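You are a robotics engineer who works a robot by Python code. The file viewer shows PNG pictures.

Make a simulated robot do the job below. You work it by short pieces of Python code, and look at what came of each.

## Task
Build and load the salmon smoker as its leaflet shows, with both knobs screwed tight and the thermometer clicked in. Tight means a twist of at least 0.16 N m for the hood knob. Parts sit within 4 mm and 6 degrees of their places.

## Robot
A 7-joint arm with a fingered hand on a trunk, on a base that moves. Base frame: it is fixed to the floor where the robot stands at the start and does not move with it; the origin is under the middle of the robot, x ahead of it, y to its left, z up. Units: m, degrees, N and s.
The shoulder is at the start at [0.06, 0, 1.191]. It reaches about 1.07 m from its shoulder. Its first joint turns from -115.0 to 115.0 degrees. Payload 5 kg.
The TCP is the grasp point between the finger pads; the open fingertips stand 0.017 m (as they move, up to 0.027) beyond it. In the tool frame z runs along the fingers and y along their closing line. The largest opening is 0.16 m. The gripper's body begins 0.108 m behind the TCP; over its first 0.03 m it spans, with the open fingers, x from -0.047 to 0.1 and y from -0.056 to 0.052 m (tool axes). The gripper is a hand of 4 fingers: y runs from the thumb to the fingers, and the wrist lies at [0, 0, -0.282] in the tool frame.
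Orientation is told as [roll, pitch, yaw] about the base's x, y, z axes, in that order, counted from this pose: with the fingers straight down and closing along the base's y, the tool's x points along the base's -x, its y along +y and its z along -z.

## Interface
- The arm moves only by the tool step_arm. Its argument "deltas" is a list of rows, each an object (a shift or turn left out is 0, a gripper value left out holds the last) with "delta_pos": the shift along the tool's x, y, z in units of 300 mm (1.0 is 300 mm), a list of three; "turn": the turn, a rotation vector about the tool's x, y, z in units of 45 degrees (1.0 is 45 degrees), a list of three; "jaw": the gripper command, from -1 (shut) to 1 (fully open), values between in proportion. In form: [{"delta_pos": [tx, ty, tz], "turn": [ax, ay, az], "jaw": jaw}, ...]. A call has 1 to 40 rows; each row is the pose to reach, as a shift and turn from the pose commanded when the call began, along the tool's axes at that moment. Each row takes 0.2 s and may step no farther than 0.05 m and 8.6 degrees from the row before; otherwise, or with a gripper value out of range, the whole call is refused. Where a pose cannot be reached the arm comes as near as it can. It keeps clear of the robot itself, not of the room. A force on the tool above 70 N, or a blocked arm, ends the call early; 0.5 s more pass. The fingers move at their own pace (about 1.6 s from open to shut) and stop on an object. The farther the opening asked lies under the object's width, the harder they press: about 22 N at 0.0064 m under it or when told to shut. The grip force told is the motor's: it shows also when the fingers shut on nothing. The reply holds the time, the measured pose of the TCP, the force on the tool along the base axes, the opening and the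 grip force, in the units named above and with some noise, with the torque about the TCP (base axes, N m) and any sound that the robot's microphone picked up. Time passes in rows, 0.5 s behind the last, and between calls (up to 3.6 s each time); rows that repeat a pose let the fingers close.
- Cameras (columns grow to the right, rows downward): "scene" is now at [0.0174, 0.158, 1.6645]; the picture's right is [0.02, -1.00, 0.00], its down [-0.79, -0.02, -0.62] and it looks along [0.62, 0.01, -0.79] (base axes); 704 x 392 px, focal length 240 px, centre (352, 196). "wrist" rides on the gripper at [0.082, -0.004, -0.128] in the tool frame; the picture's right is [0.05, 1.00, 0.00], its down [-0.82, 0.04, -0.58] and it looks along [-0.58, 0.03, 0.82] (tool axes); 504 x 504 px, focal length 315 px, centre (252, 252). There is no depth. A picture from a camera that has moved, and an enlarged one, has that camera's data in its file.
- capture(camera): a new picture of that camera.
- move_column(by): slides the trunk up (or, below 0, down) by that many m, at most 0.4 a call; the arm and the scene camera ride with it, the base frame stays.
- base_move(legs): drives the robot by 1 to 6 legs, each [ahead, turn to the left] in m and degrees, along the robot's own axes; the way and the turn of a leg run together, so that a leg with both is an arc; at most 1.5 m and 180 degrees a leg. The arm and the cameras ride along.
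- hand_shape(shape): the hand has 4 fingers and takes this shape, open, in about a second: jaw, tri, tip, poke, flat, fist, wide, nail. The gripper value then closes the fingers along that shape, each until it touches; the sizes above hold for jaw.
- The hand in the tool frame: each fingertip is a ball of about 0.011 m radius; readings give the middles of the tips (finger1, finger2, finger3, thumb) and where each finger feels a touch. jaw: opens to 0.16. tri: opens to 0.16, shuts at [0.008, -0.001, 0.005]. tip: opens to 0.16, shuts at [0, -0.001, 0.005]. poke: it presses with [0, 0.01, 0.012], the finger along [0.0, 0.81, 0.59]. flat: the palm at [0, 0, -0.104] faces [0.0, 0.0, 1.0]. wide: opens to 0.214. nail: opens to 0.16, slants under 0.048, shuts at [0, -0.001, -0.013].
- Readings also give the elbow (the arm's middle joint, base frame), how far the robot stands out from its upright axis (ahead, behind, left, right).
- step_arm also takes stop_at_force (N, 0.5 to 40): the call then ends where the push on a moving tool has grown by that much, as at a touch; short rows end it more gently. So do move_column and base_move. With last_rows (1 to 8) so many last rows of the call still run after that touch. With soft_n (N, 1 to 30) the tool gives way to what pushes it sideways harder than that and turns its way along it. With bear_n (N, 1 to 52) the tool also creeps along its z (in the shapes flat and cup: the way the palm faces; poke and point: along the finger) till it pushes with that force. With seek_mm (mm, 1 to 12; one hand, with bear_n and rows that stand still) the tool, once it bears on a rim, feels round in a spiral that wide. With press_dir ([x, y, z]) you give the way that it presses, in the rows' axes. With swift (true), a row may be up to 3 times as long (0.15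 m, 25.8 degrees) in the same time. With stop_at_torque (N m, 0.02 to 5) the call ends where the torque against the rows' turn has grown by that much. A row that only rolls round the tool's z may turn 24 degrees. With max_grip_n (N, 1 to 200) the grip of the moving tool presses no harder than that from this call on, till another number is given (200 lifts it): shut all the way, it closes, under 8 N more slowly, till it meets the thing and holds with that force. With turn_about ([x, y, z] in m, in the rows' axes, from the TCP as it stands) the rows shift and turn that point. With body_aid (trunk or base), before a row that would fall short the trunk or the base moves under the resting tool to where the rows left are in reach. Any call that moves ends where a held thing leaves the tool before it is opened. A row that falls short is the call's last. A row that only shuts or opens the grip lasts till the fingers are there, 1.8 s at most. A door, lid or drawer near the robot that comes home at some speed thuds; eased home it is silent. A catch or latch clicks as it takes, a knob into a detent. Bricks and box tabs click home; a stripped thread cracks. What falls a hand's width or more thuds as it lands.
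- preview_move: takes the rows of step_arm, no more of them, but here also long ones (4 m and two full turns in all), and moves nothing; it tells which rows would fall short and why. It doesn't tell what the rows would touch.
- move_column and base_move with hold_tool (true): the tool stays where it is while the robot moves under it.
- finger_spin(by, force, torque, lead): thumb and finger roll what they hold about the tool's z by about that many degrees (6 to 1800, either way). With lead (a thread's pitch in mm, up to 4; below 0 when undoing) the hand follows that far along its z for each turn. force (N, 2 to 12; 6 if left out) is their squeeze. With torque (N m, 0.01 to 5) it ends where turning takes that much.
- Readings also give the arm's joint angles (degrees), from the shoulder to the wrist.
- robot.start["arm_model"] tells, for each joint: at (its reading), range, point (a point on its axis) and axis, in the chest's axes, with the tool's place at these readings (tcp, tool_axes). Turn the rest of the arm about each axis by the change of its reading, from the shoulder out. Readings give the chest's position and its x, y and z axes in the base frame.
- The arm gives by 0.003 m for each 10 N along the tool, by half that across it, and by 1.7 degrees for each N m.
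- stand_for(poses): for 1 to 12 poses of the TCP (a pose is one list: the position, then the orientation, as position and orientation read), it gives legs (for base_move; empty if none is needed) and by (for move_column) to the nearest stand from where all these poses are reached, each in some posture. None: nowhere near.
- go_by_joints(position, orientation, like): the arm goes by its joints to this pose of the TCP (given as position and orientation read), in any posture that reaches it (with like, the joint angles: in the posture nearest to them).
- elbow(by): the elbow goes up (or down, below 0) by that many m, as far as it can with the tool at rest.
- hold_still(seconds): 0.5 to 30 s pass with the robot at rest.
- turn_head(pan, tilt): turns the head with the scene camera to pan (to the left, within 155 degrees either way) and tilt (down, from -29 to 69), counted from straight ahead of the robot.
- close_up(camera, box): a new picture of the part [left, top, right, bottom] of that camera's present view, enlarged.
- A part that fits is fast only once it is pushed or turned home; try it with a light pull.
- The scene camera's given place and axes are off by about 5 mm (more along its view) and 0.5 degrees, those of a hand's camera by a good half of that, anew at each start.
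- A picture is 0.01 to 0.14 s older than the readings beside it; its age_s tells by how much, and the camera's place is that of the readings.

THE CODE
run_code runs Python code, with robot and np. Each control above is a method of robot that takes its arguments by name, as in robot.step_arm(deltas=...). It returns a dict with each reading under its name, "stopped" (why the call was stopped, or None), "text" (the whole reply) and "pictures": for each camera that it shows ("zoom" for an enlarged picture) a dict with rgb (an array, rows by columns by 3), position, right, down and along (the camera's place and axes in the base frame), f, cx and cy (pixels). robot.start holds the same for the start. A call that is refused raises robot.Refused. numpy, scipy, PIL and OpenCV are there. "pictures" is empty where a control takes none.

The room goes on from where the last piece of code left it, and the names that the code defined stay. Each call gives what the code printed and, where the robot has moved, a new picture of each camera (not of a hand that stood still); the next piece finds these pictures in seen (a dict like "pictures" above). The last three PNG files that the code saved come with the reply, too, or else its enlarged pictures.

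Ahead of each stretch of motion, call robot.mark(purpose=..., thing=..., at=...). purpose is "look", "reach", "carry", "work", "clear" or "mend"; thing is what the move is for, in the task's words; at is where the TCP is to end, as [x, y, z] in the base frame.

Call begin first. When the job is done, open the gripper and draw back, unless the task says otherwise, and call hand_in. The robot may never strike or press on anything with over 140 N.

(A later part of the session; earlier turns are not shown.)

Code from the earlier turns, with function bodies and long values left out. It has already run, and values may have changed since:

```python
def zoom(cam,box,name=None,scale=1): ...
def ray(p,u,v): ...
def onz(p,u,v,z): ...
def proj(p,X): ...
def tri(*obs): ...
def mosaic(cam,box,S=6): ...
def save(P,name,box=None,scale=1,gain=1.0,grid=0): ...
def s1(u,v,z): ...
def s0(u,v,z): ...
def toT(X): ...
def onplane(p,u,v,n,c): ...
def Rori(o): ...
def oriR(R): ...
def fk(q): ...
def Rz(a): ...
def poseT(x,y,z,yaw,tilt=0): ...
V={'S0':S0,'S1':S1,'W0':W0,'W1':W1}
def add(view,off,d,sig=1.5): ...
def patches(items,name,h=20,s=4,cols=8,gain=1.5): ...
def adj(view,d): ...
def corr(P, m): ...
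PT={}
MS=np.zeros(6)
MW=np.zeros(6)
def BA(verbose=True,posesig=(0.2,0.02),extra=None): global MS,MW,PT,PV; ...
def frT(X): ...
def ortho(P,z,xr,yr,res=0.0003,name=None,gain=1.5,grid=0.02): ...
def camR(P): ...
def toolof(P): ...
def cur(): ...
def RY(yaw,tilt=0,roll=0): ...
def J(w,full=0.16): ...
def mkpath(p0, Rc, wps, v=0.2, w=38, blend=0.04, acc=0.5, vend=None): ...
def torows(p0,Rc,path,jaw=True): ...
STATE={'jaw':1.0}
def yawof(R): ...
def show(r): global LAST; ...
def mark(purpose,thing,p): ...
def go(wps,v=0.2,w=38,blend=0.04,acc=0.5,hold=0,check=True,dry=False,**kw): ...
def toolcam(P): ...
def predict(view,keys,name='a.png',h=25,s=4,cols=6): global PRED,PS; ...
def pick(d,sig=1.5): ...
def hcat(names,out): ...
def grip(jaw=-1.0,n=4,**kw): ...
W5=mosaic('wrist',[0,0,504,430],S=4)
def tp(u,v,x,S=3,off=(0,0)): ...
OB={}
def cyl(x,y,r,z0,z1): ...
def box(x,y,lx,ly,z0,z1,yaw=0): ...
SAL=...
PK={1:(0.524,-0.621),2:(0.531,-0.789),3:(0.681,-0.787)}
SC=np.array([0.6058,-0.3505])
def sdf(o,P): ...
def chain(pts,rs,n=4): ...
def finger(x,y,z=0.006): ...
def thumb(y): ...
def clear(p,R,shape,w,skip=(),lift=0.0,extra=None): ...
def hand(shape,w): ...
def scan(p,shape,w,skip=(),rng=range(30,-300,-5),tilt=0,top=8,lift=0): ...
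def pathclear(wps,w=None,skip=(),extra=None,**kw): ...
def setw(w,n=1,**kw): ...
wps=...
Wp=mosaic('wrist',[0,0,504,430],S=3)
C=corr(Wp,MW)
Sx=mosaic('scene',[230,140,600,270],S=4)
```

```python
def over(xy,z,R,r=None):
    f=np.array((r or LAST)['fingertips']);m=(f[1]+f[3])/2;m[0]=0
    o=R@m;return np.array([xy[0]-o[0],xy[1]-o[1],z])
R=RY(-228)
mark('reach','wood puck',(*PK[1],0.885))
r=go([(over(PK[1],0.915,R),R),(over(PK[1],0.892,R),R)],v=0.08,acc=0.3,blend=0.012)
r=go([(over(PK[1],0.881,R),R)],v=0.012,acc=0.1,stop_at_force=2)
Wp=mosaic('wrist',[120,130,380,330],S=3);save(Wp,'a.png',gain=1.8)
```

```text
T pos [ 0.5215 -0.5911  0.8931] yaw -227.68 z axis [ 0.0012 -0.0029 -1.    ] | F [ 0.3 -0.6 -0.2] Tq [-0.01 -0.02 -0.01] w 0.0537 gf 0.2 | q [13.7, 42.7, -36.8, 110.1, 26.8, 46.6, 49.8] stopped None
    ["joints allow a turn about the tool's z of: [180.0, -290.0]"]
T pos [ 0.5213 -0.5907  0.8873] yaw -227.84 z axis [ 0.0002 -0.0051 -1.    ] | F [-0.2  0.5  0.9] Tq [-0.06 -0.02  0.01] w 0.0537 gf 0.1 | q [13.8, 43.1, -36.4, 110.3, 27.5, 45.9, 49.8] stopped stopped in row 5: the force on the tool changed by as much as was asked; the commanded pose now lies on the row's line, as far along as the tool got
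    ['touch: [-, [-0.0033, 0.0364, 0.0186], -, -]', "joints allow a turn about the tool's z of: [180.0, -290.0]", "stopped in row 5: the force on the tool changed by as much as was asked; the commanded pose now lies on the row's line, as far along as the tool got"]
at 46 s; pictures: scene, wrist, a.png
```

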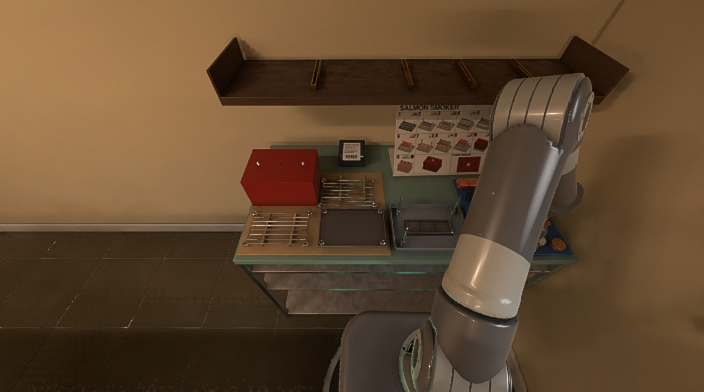

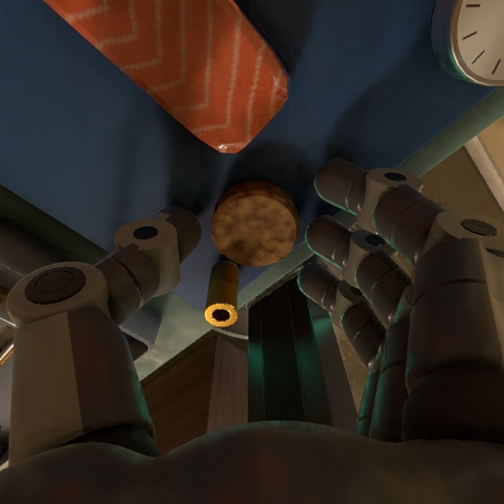

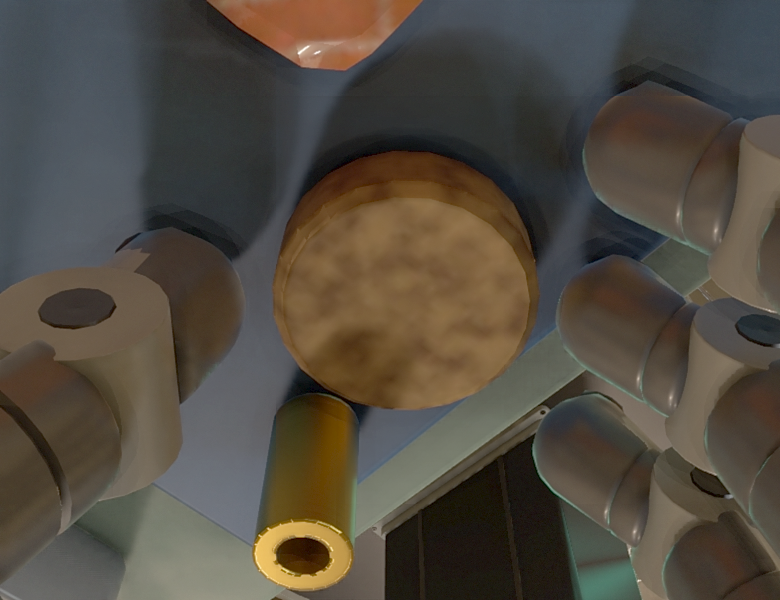

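```python
zfix=lambda pt,ms,mw:[(pt['sp1'][2]-0.9066)/0.0003]
sd=BA(posesig=(0.4,0.04),extra=zfix)
for k in ['pFL','pFR','pBR','pBL','fFL','fBR','sp1','sp2','dial']: print(k,toT(PT[k]))
for k,o in OB.items():
    if o[0]=='c': OB[k]=o[:4]+(o[4]+.0025,o[5]+.0025)
    elif o[0]=='b' and k not in('shelf','wall'): OB[k]=o[:5]+(o[5]+.0025,o[6]+.0025,o[7])
r=grip(J(0.036),n=2,max_grip_n=7)
```

```text
cost 23.56507850131665 MS [-1.5767 -0.1314 16.2046  0.7026 -0.5543 -0.195 ] [1.4473 1.4111 1.844  0.0788 0.0875 0.0923] 
MW [-1.9949  0.5879 -9.9876 -0.0376  0.2026  0.2145] [0.4447 0.4397 0.5143 0.0642 0.0702 0.0856]
S0 30 rms 0.48 max 1.34; S1 30 rms 0.39 max 1.07; W0 9 rms 0.34 max 0.92; W1 11 rms 0.27 max 0.52; W2 3 rms 0.32 max 0.47; W3 4 rms 0.28 max 0.47; W4 4 rms 0.38 max 0.81; 
pFL [ 0.54   -0.2444  0.9723]
pFR [ 0.5394 -0.4563  0.9722]
pBR [ 0.6716 -0.4566  0.9723]
pBL [ 0.6721 -0.2448  0.9723]
fFL [ 0.5726 -0.2636  0.872 ]
fBR [ 0.6386 -0.4371  0.872 ]
sp1 [ 0.5098 -0.5513  0.9066]
sp2 [ 0.6917 -0.6239  0.9066]
dial [ 0.5341 -0.7095  0.9101]
T pos [ 0.5213 -0.5908  0.8873] yaw -227.84 z axis [ 0.0002 -0.0045 -1.    ] | F [-0.7  0.5  1.3] Tq [-0.03  0.09 -0.03] w 0.0401 gf 7.0 | q [13.9, 43.1, -36.3, 110.2, 27.5, 46.0, 49.8] stopped None
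    ['mean force: [-0.18, 0.1, 0.65]', 'touch: [-, [0.0016, 0.0265, 0.0087], -, [0.0024, -0.0202, 0.0041]]', "joints allow a turn about the tool's z of: [180.0, -290.0]"]
[[0.03, 0.0272, 0.0055], [-0.0002, 0.0328, 0.0068], [-0.0295, 0.0267, 0.0059], [0.0003, -0.0322, 0.0042]]
at 47 s; pictures: scene, wrist
```

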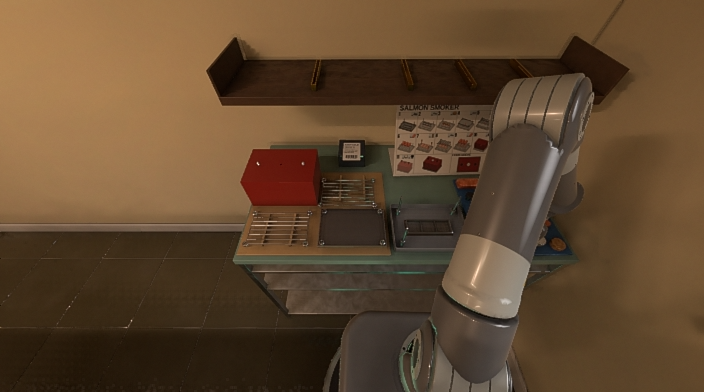

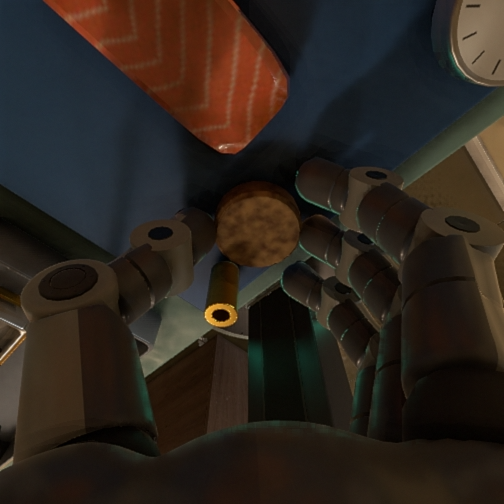

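```python
p,R=cur()
tgt=np.array([0.6058,-0.3513+0.053])
Rp=RY(-198)
wps=[((p[0],p[1],0.94),R),((0.56,-0.53,1.005),RY(-218)),((tgt[0],-0.34,1.005),Rp),((tgt[0],tgt[1],0.96),Rp),((tgt[0],tgt[1],0.913),Rp)]
print(pathclear(wps,w=0.045,skip=['puck1']))
mark('carry','wood puck',(*tgt,0.903))
r=go(wps,v=0.2)
Wp=mosaic('wrist',[0,0,504,430],S=3)
p,R=cur();C=corr(Wp,MW)
ortho(C,p[2]-0.003,(0.56,0.66),(-0.40,-0.25),res=0.0002,name='a.png',grid=0.01,gain=1.8)
ortho(C,0.885,(0.56,0.66),(-0.40,-0.25),res=0.0002,name='b.png',grid=0.01,gain=1.8)
hcat(['a.png','b.png'],'e.png')
```

```text
(0.015, 'pFR', array([ 0.582, -0.44 ,  1.005]))
T pos [ 0.6083 -0.2985  0.9135] yaw -198.03 z axis [ 0.0005  0.0085 -1.    ] | F [-0.2 -0.7  0. ] Tq [ 0.   -0.01  0.03] w 0.0392 gf 7.3 | q [-18.9, 31.9, -30.5, 121.0, 19.1, 40.0, 63.4] stopped None
    ['touch: [-, [0.0012, 0.0242, 0.0074], -, [0.0028, -0.0222, 0.0036]]', "joints allow a turn about the tool's z of: [180.0, -300.0]"]
at 50 s; pictures: scene, wrist, e.png
```

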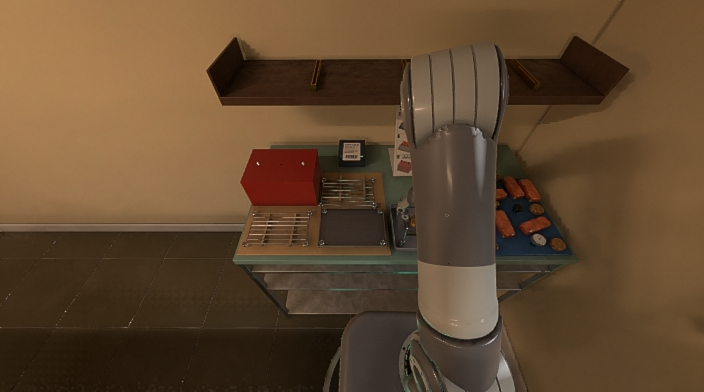

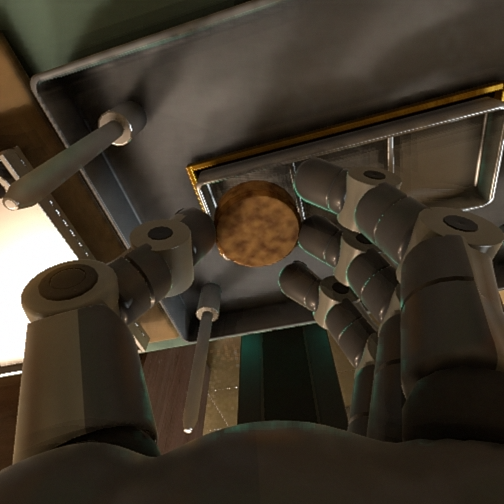

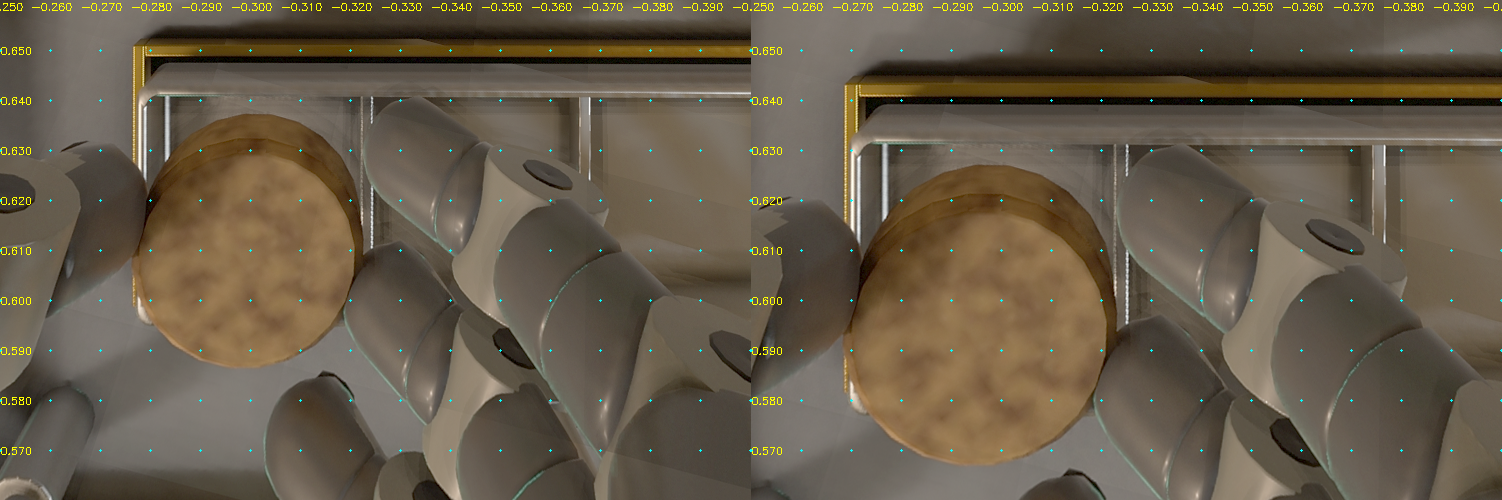

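```python
V['W6']=Wp;predict('W6',['pBL','pFL','fBL'],h=40,s=3,cols=3,name='c.png')
r=go([((0.6058,-0.2968,0.907),Rp),((0.6058,-0.2968,0.895),Rp)],v=0.015,acc=0.2,stop_at_force=2,blend=0.002)
mark('clear','wood puck',(0.606,-0.297,0.95))
r=setw(0.053)
Wp=mosaic('wrist',[100,100,400,330],S=3);save(Wp,'a.png',gain=1.8)
```

```text
T pos [ 0.6056 -0.2957  0.901 ] yaw -198.05 z axis [ 0.0018 -0.001  -1.    ] | F [-0.3  0.7  1.5] Tq [-0.06 -0.01 -0.01] w 0.0392 gf 7.0 | q [-18.8, 33.4, -29.5, 121.4, 21.0, 37.5, 63.7] stopped stopped in row 8: the force on the tool changed by as much as was asked; the commanded pose now lies on the row's line, as far along as the tool got
    ['touch: [[0.0346, 0.0241, 0.0181], [0.0014, 0.0239, 0.0066], -, [0.0019, -0.022, 0.0039]]', "joints allow a turn about the tool's z of: [170.0, -300.0]", "stopped in row 8: the force on the tool changed by as much as was asked; the commanded pose now lies on the row's line, as far along as the tool got"]
T pos [ 0.6057 -0.2961  0.9002] yaw -198.20 z axis [ 0.0005  0.0001 -1.    ] | F [-0.8  0.4  0.5] Tq [-0.04  0.    0.02] w 0.0533 gf 0.1 | q [-18.8, 33.3, -29.5, 121.5, 21.0, 37.5, 63.6] stopped None
    ['mean force: [-0.26, 0.23, 0.77]', "joints allow a turn about the tool's z of: [170.0, -300.0]"]
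at 54 s; pictures: scene, wrist, c.png, a.png
```

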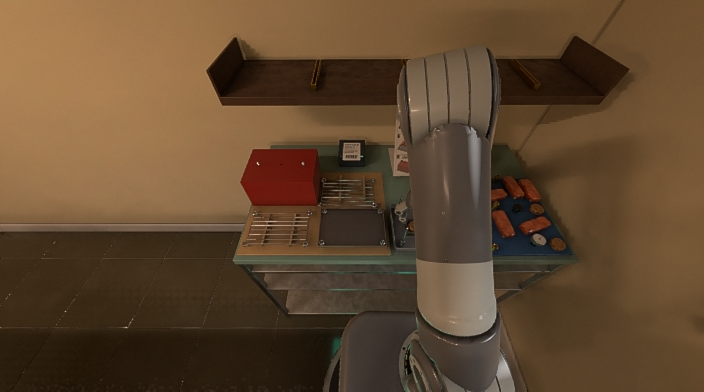

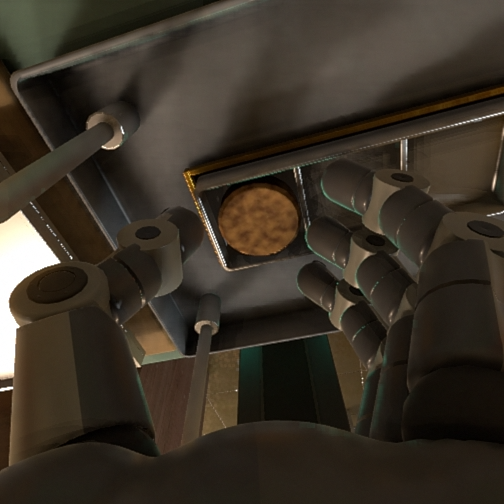

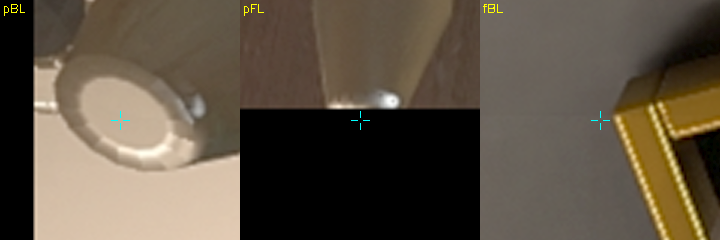

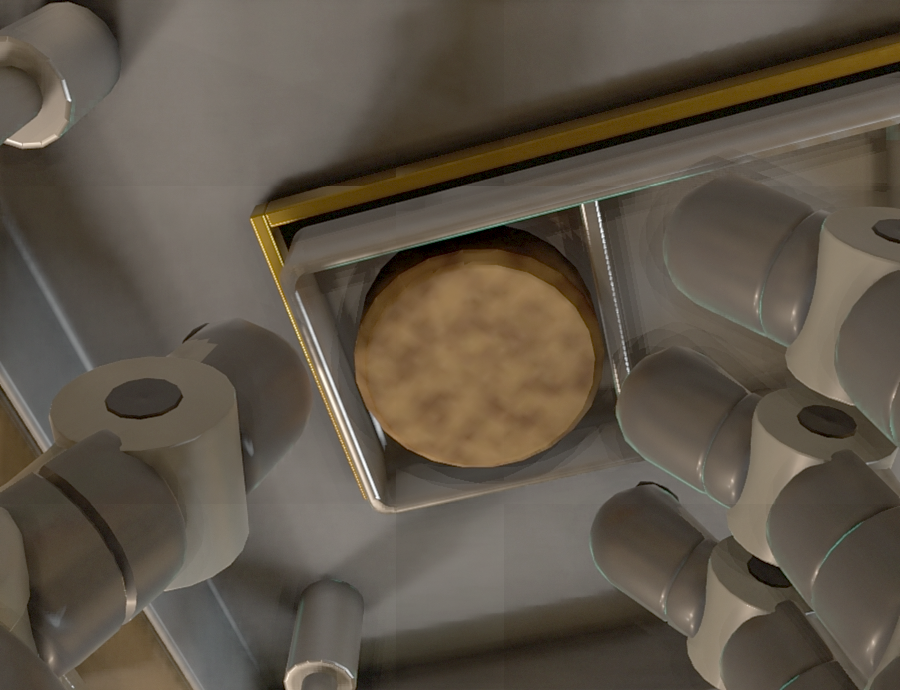

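```python
pick({'pBL':(124,113),'fBL':(614,111)},sig=2)
def scenemap(z,xr,yr,name='a.png',res=0.0004,grid=0.02):
    C=corr(robot.capture(camera='scene')['pictures']['scene'],MS)
    uv=proj(C,frT([[x,y,z] for x in xr for y in yr]));l,t=np.floor(uv.min(0))-3;r_,b=np.ceil(uv.max(0))+3
    M=mosaic('scene',[int(l),int(t),int(r_),int(b)]);C=corr(M,MS)
    ortho(C,z,xr,yr,res=res,name=name,grid=grid,gain=1.7);return C
C=scenemap(0.8845,(0.47,0.88),(-0.85,-0.49))
del OB['puck1']
```

```text
at 54 s; pictures: a.png
```

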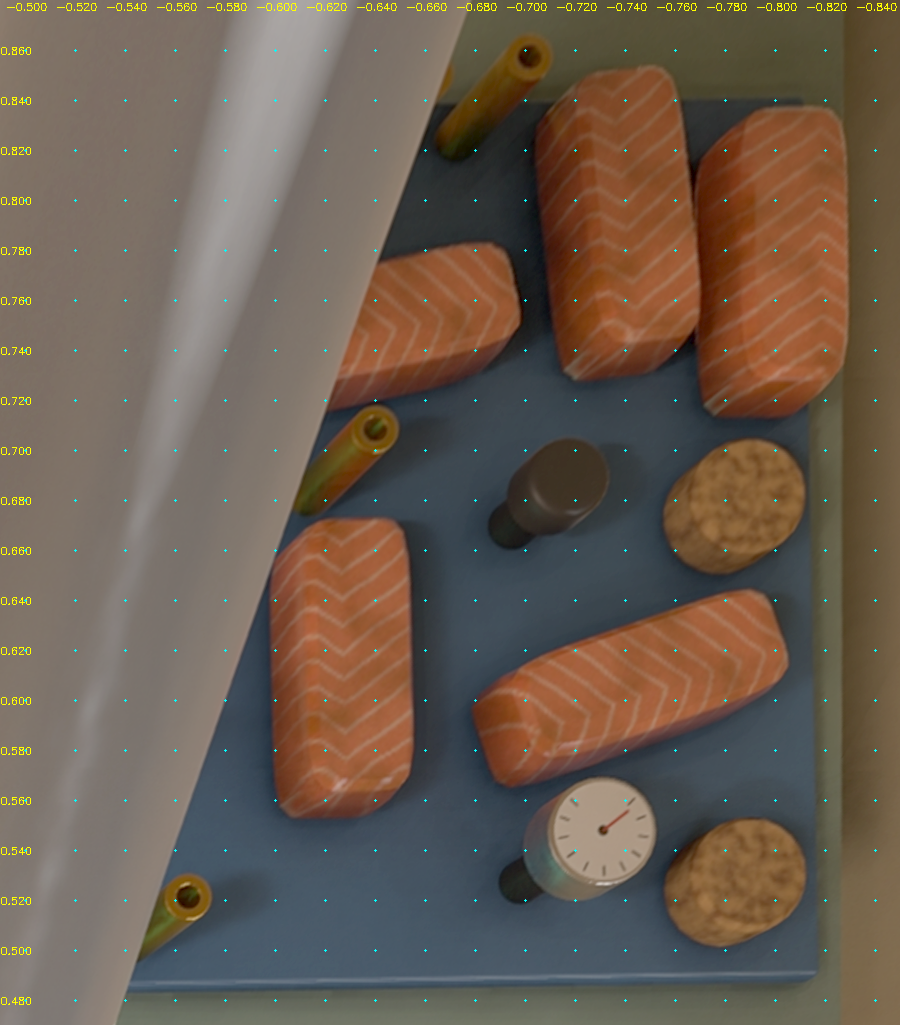

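```python
PK[2]=(0.531,-0.790);PK[3]=(0.683,-0.7895)
def wmap(z,xy,h=0.05,name='a.png',res=0.0002,grid=0.01,S=4,P=None):
    P=P or mosaic('wrist',[0,0,504,440],S=S);C=corr(P,MW)
    hx,hy=(h,h) if np.isscalar(h) else h
    ortho(C,z,(xy[0]-hx,xy[0]+hx),(xy[1]-hy,xy[1]+hy),res=res,name=name,grid=grid,gain=1.8);return P
p,R=cur();Rg=RY(-218)
wps=[((p[0],p[1],0.95),R),((0.60,-0.34,1.005),R),((0.545,-0.72,1.005),Rg),((*PK[2],0.96),Rg),((*PK[2],0.915),Rg)]
print(pathclear(wps))
mark('reach','wood puck',(*PK[2],0.888))
r=go(wps,v=0.22)
Wp=wmap(0.8845,PK[2],0.06)
```

```text
(0.0151, 'pFR', array([ 0.587, -0.431,  1.005]))
T pos [ 0.5305 -0.7901  0.9169] yaw -217.80 z axis [ 0.0018 -0.0062 -1.    ] | F [-1.1 -0.5  0.2] Tq [-0.02  0.04 -0.02] w 0.0525 gf 0.1 | q [34.6, 57.4, -35.2, 73.9, 15.5, 69.2, 32.4] stopped None
    ["joints allow a turn about the tool's z of: [190.0, -240.0]"]
at 58 s; pictures: scene, wrist, a.png
```

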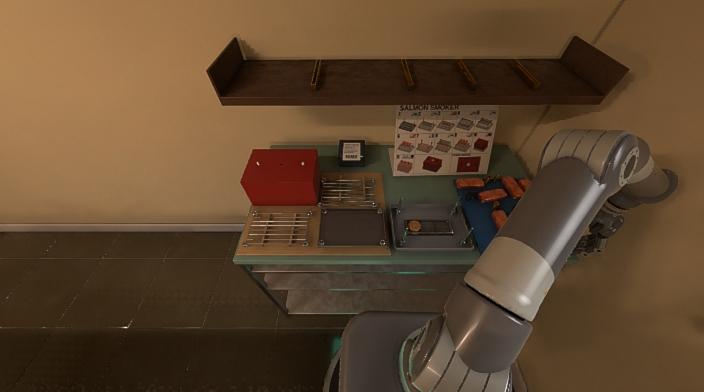

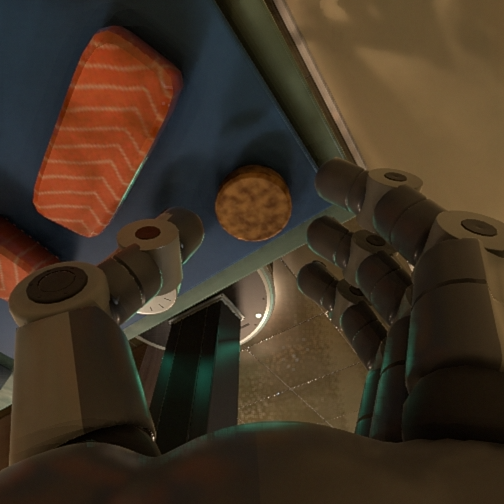

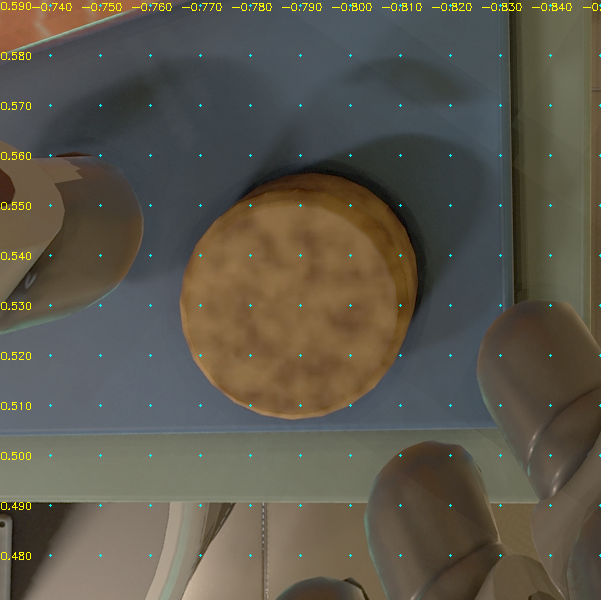

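```python
PK[2]=(0.5295,-0.788)
r=go([(over(PK[2],0.90,Rg),Rg),(over(PK[2],0.8878,Rg),Rg)],v=0.05,acc=0.3,blend=0.005)
r=grip(J(0.036),n=2,max_grip_n=7)
p,R=cur();tgt=np.array([0.6058,-0.3503-0.053]);Rp=RY(-182)
wps=[((p[0],p[1],0.95),R),((0.56,-0.66,1.005),RY(-205)),((tgt[0],-0.44,1.005),Rp),((tgt[0],tgt[1],0.97),Rp),((tgt[0],tgt[1],0.913),Rp)]
print(pathclear(wps,w=0.045,skip=['puck2']))
mark('carry','wood puck',(*tgt,0.902))
r=go(wps,v=0.2)
p,R=cur();Wp=wmap(p[2]-0.003,tgt,0.06,'a.png');wmap(0.885,tgt,0.06,'b.png',P=Wp);hcat(['a.png','b.png'],'e.png');del OB['puck2']
```

```text
T pos [ 0.5297 -0.7886  0.8884] yaw -218.39 z axis [ 0.0016  0.0034 -1.    ] | F [ 0.2 -0.9 -0.6] Tq [0.01 0.   0.01] w 0.0525 gf 0.0 | q [35.2, 59.8, -34.2, 73.7, 17.4, 66.9, 32.9] stopped None
    ["joints allow a turn about the tool's z of: [180.0, -240.0]"]
T pos [ 0.5298 -0.7888  0.8882] yaw -218.40 z axis [ 0.0017  0.003  -1.    ] | F [ 0.3  0.7 -0.2] Tq [ 0.01 -0.01 -0.03] w 0.0392 gf 6.8 | q [35.2, 59.8, -34.2, 73.8, 17.4, 66.9, 32.9] stopped None
    ['mean force: [0.17, 0.1, 0.22]', 'touch: [-, [0.0012, 0.0247, 0.0063], -, [-0.0006, -0.0213, 0.0054]]', "joints allow a turn about the tool's z of: [180.0, -240.0]"]
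[[0.0295, 0.0257, 0.0062], [-0.0002, 0.0343, 0.0063], [-0.0301, 0.0274, 0.0046], [0.0002, -0.0315, 0.0041]]
(0.0149, 'thermo', array([ 0.53 , -0.789,  0.896]))
T pos [ 0.6037 -0.4019  0.9119] yaw -182.08 z axis [-0.0071  0.0033 -1.    ] | F [ 0.1  0.1 -0.7] Tq [-0.    0.01  0.01] w 0.0384 gf 7.0 | q [-2.9, 33.9, -26.7, 116.3, 14.6, 41.7, 38.6] stopped None
    ['touch: [-, [0.001, 0.0261, 0.0064], -, [0.0003, -0.0212, 0.0047]]', "joints allow a turn about the tool's z of: [210.0, -270.0]"]
at 64 s; pictures: scene, wrist, e.png
```

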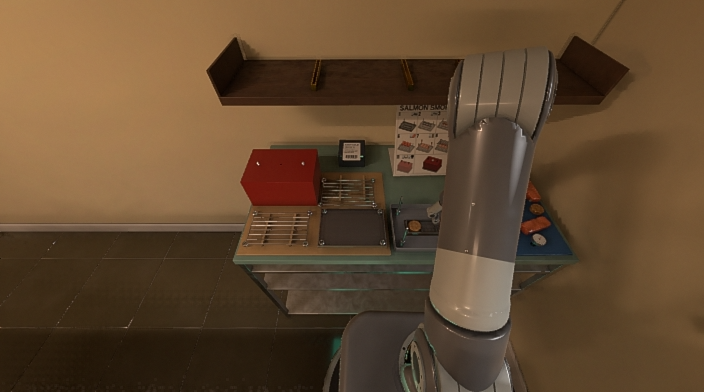

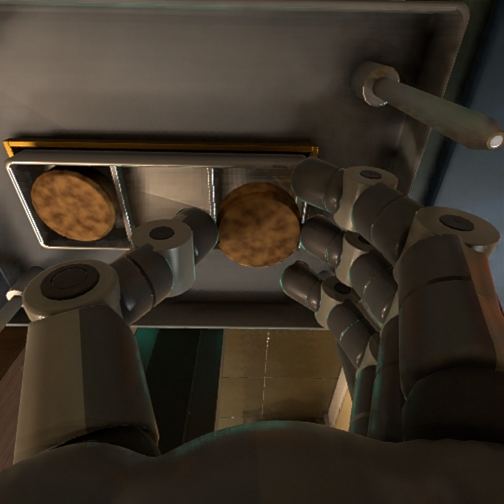

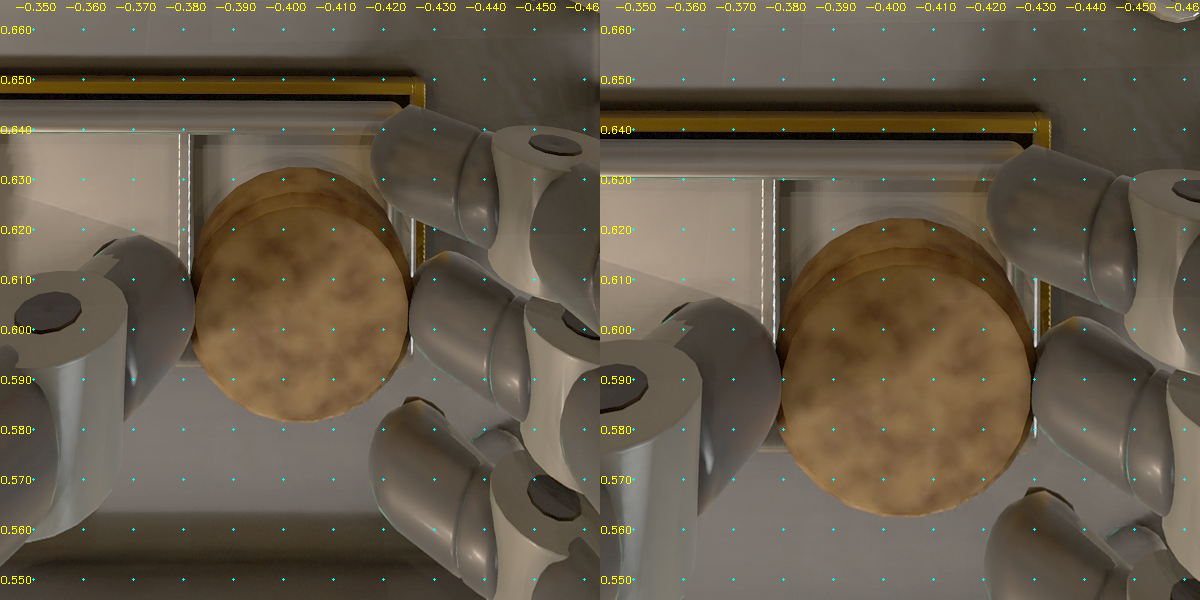

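```python
V['W7']=Wp;predict('W7',['pBR','fBL'],h=50,s=2,cols=3,name='c.png')
r=go([((0.605,-0.4019,0.907),Rp),((0.605,-0.4019,0.896),Rp)],v=0.015,acc=0.2,stop_at_force=2,blend=0.002)
mark('clear','wood puck',(0.605,-0.402,0.95))
r=setw(0.053)
Wp=mosaic('wrist',[0,100,400,330],S=2);save(Wp,'b.png',gain=1.8)
p,R=cur();Rg=RY(-200)
wps=[((p[0],p[1],0.965),R),((0.61,-0.44,1.005),R),((0.675,-0.73,1.005),Rg),((*PK[3],0.96),Rg),((*PK[3],0.918),Rg)]
print(pathclear(wps))
mark('reach','wood puck',(*PK[3],0.888))
r=go(wps,v=0.22)
Wp=wmap(0.8845,PK[3],0.07)
```

```text
T pos [ 0.6041 -0.4026  0.8998] yaw -181.52 z axis [ 0.0029 -0.0087 -1.    ] | F [-1.3  0.4 -0.2] Tq [-0.02 -0.01  0.02] w 0.0383 gf 7.1 | q [-2.3, 34.9, -25.7, 116.8, 16.3, 38.9, 38.2] stopped stopped in row 7: the force on the tool changed by as much as was asked; the commanded pose now lies on the row's line, as far along as the tool got
    ['touch: [[0.0259, 0.0228, 0.0184], [0.0017, 0.0243, 0.0068], -, [0.0, -0.0206, 0.0051]]', "joints allow a turn about the tool's z of: [210.0, -270.0]", "stopped in row 7: the force on the tool changed by as much as was asked; the commanded pose now lies on the row's line, as far along as the tool got"]
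T pos [ 0.6043 -0.4031  0.9004] yaw -181.62 z axis [ 0.0013 -0.0074 -1.    ] | F [-0.  -0.2 -0.3] Tq [0.01 0.03 0.03] w 0.0524 gf 0.0 | q [-2.2, 34.9, -25.7, 116.9, 16.3, 38.9, 38.2] stopped None
    ['mean force: [0.03, 0.16, 0.53]', "joints allow a turn about the tool's z of: [210.0, -270.0]"]
(0.0146, 'pFR', array([ 0.604, -0.403,  0.908]))
T pos [ 0.6846 -0.7914  0.9172] yaw -200.05 z axis [ 0.003   0.0041 -1.    ] | F [-0.7 -0.5  0.3] Tq [-0.    0.01 -0.02] w 0.0524 gf 0.1 | q [36.9, 74.2, -30.0, 34.6, 3.5, 90.3, 27.7] stopped None
    ["joints allow a turn about the tool's z of: [150.0, -210.0]"]
at 71 s; pictures: scene, wrist, c.png, b.png, a.png
```

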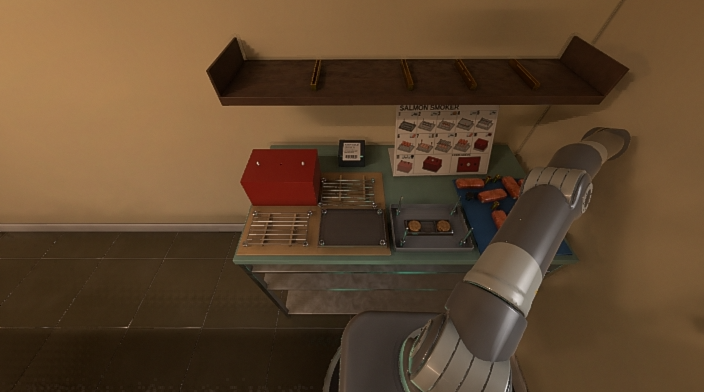

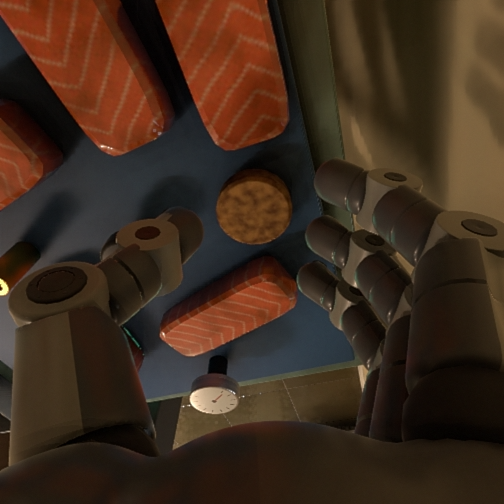

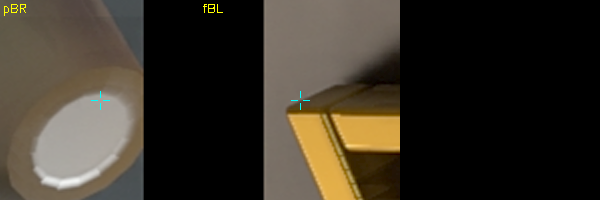

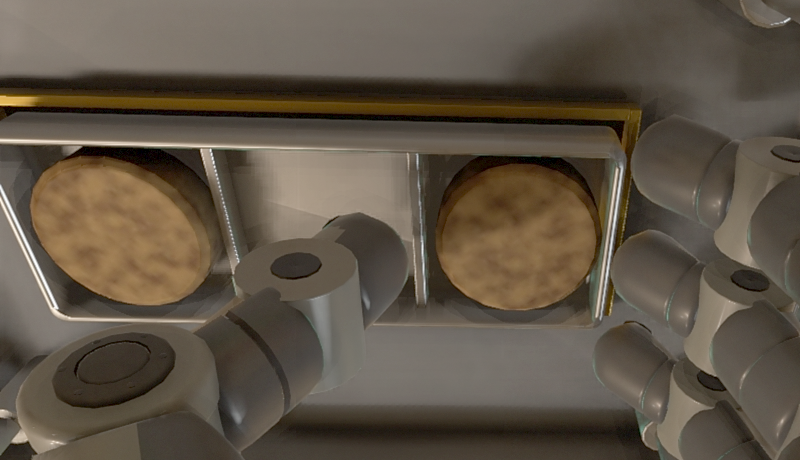

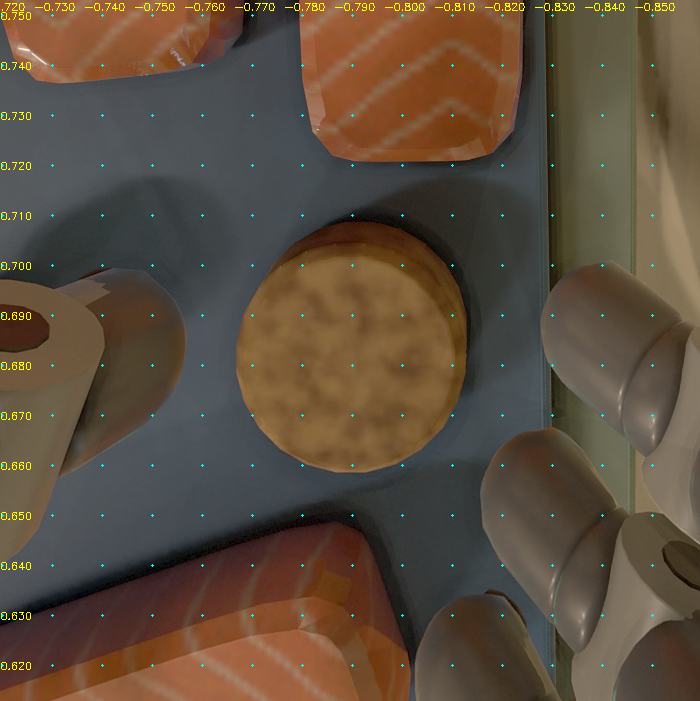

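```python
pick({'pBR':(82,136),'fBL':(288,113)},sig=2)
PK[3]=(0.681,-0.789)
print(clear((*PK[3],0.8878),Rg,'jaw',0.053,skip=['puck3']))
r=go([(over(PK[3],0.902,Rg),Rg),(over(PK[3],0.8878,Rg),Rg)],v=0.05,acc=0.3,blend=0.005)
r=grip(J(0.036),n=2,max_grip_n=7)
p,R=cur();tgt=np.array([0.6052,-0.3503]);Rp=RY(-200)
wps=[((p[0],p[1],0.95),R),((0.655,-0.66,1.005),R),((tgt[0],-0.40,1.005),Rp),((tgt[0],tgt[1],0.97),Rp),((tgt[0],tgt[1],0.915),Rp)]
print(pathclear(wps,w=0.045,skip=['puck3']))
mark('carry','wood puck',(*tgt,0.903))
r=go(wps,v=0.2)
p,R=cur();Wp=wmap(p[2]-0.003,tgt,0.06,'a.png');wmap(0.885,tgt,0.06,'b.png',P=Wp);hcat(['a.png','b.png'],'e.png');del OB['puck3']
```

```text
(0.012, 'salB')
T pos [ 0.6814 -0.7888  0.8868] yaw -200.00 z axis [ 0.0041 -0.0033 -1.    ] | F [-0.9 -0.9  0. ] Tq [-0.02  0.02 -0.03] w 0.0524 gf 0.1 | q [36.2, 74.8, -29.3, 38.0, 5.4, 84.9, 29.0] stopped None
    ["joints allow a turn about the tool's z of: [150.0, -210.0]"]
T pos [ 0.6811 -0.7891  0.8871] yaw -200.00 z axis [ 0.0044 -0.0041 -1.    ] | F [-0.3 -0.3  0.2] Tq [-0.01 -0.02  0.01] w 0.0388 gf 7.3 | q [36.2, 74.8, -29.3, 38.0, 5.4, 84.9, 29.0] stopped None
    ['mean force: [-0.03, -0.08, 0.0]', 'touch: [-, [-0.0002, 0.0255, 0.0072], -, [0.0002, -0.0212, 0.0054]]', "joints allow a turn about the tool's z of: [150.0, -210.0]"]
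[[0.0297, 0.0268, 0.0047], [0.0004, 0.0329, 0.006], [-0.0303, 0.0271, 0.0047], [0.0003, -0.0311, 0.0038]]
(0.0091, 'salB', array([ 0.681, -0.789,  0.894]))
T pos [ 0.6037 -0.3514  0.9158] yaw -200.06 z axis [-0.0033  0.0042 -1.    ] | F [-1.   0.   0.4] Tq [ 0.02 -0.    0.  ] w 0.0384 gf 6.7 | q [-12.8, 32.6, -31.0, 119.5, 18.4, 41.2, 59.3] stopped None
    ['touch: [-, [-0.0002, 0.0247, 0.0072], -, [0.0, -0.0204, 0.0041]]', "joints allow a turn about the tool's z of: [180.0, -290.0]"]
at 77 s; pictures: scene, wrist, e.png
```

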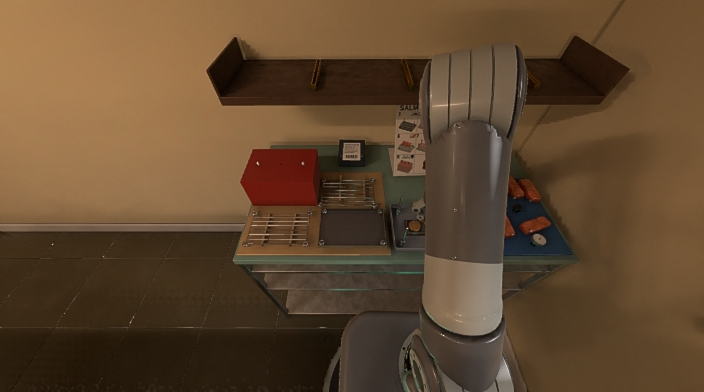

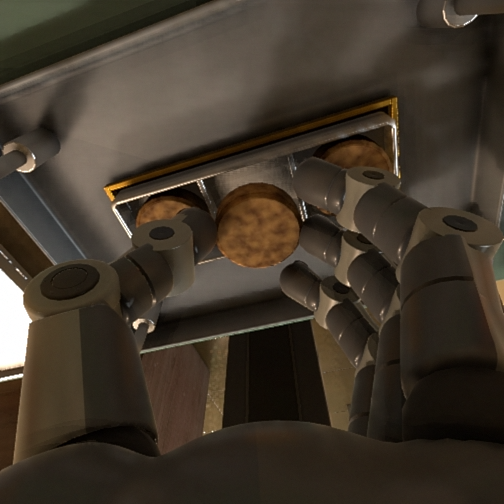

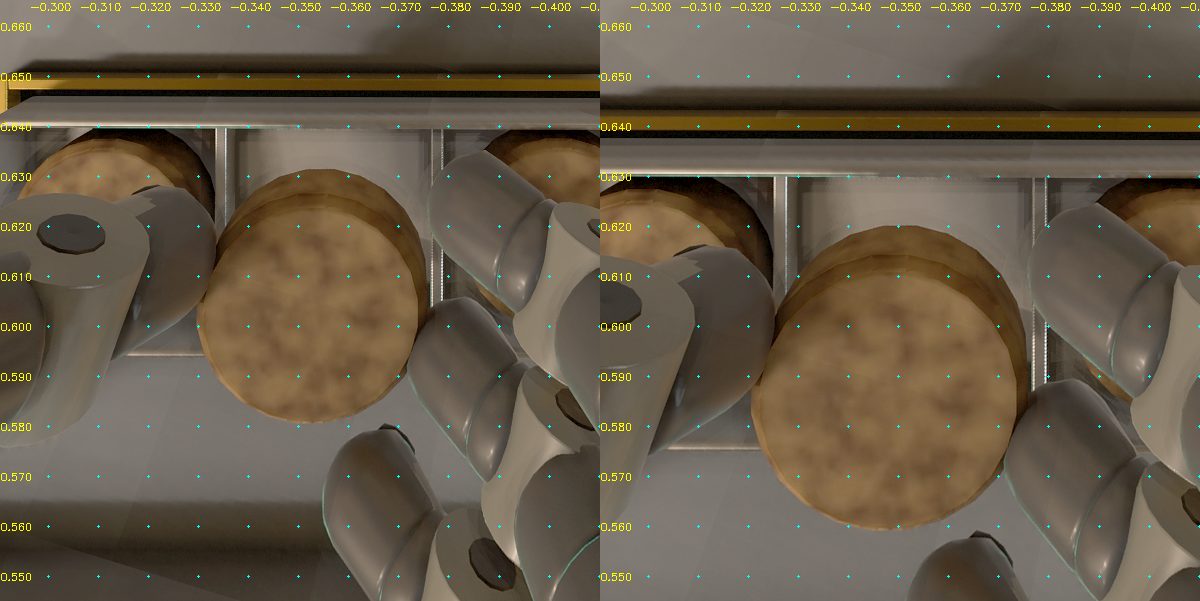

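```python
r=go([((0.605,-0.3507,0.910),Rp),((0.605,-0.3507,0.898),Rp)],v=0.015,acc=0.2,stop_at_force=2,blend=0.002)
mark('clear','wood puck',(0.605,-0.351,0.95))
r=setw(0.053)
Wp=mosaic('wrist',[60,60,440,300],S=2);save(Wp,'b.png',gain=1.8)
sd=BA(posesig=(0.5,0.05),extra=zfix)
for k in PT:
    if k[0] in 'abdhp': print(k,toT(PT[k]))
ortho(PV['S1'],0.897,(0.49,0.88),(-0.22,0.10),res=0.0004,name='a.png',grid=0.02,gain=1.8)
ortho(PV['S0'],0.897,(0.49,0.88),(-0.22,0.10),res=0.0004,name='c.png',grid=0.02,gain=1.8)
hcat(['a.png','c.png'],'e.png')
```

```text
T pos [ 0.6068 -0.3496  0.9025] yaw -200.13 z axis [-0.0014 -0.0031 -1.    ] | F [-0.3 -0.1  1.1] Tq [ 0.03  0.01 -0.01] w 0.0384 gf 6.4 | q [-12.4, 34.1, -30.1, 119.5, 20.1, 39.2, 59.3] stopped stopped in row 7: the force on the tool changed by as much as was asked; the commanded pose now lies on the row's line, as far along as the tool got
    ['touch: [-, [-0.0004, 0.025, 0.0073], -, [-0.0011, -0.0244, 0.0082]]', "joints allow a turn about the tool's z of: [180.0, -300.0]", "stopped in row 7: the force on the tool changed by as much as was asked; the commanded pose now lies on the row's line, as far along as the tool got"]
T pos [ 0.6055 -0.3493  0.903 ] yaw -200.13 z axis [-0.0028 -0.0045 -1.    ] | F [-0.9 -1.6  0.7] Tq [-0.   -0.02  0.01] w 0.0552 gf 0.0 | q [-12.6, 34.1, -30.2, 119.5, 20.0, 39.1, 59.5] stopped None
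    ['mean force: [-0.04, -0.23, 0.98]', 'touch: [[0.0261, 0.0357, 0.0192], -, -, -]', "joints allow a turn about the tool's z of: [180.0, -300.0]"]
cost 26.426946030037964 MS [-1.2674 -0.079  16.8158  0.7035 -0.5525 -0.199 ] [1.4261 1.3857 1.8773 0.0828 0.09   0.0925] 
MW [-1.7972  0.3859 -9.684  -0.0645  0.1798  0.2019] [0.4094 0.4173 0.4984 0.0614 0.0691 0.0826]
S0 30 rms 0.48 max 1.44; S1 30 rms 0.4 max 1.06; W0 9 rms 0.34 max 0.8; W1 11 rms 0.28 max 0.52; W2 3 rms 0.27 max 0.41; W3 4 rms 0.25 max 0.42; W4 4 rms 0.39 max 0.75; W6 2 rms 0.62 max 1.12; W7 2 rms 0.27 max 0.45; 
aBL [0.6629 0.31   0.8906]
aBR [0.6624 0.0982 0.8906]
aFL [0.5308 0.3103 0.8906]
aFR [0.5303 0.0985 0.8906]
bBL [0.8338 0.0565 0.8906]
bBR [ 0.8301 -0.1553  0.8906]
bFL [0.7017 0.0588 0.8906]
bFR [ 0.698  -0.153   0.8906]
dBL [0.6629 0.0401 0.8994]
dBR [ 0.662  -0.1717  0.8994]
dFL [0.5309 0.0407 0.8994]
dFR [ 0.5299 -0.1711  0.8994]
dial [ 0.5341 -0.7094  0.9102]
hBL [0.8892 0.3337 1.0139]
hBR [0.8878 0.0736 1.0139]
hFL [0.7091 0.3347 1.0139]
hFR [0.7077 0.0746 1.0139]
hO [0.799  0.2044 1.0139]
pBL [ 0.672  -0.2449  0.9724]
pBR [ 0.6714 -0.4567  0.9724]
pFL [ 0.5399 -0.2446  0.9724]
pFR [ 0.5393 -0.4563  0.9723]
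at 81 s; pictures: scene, wrist, b.png, e.png
```

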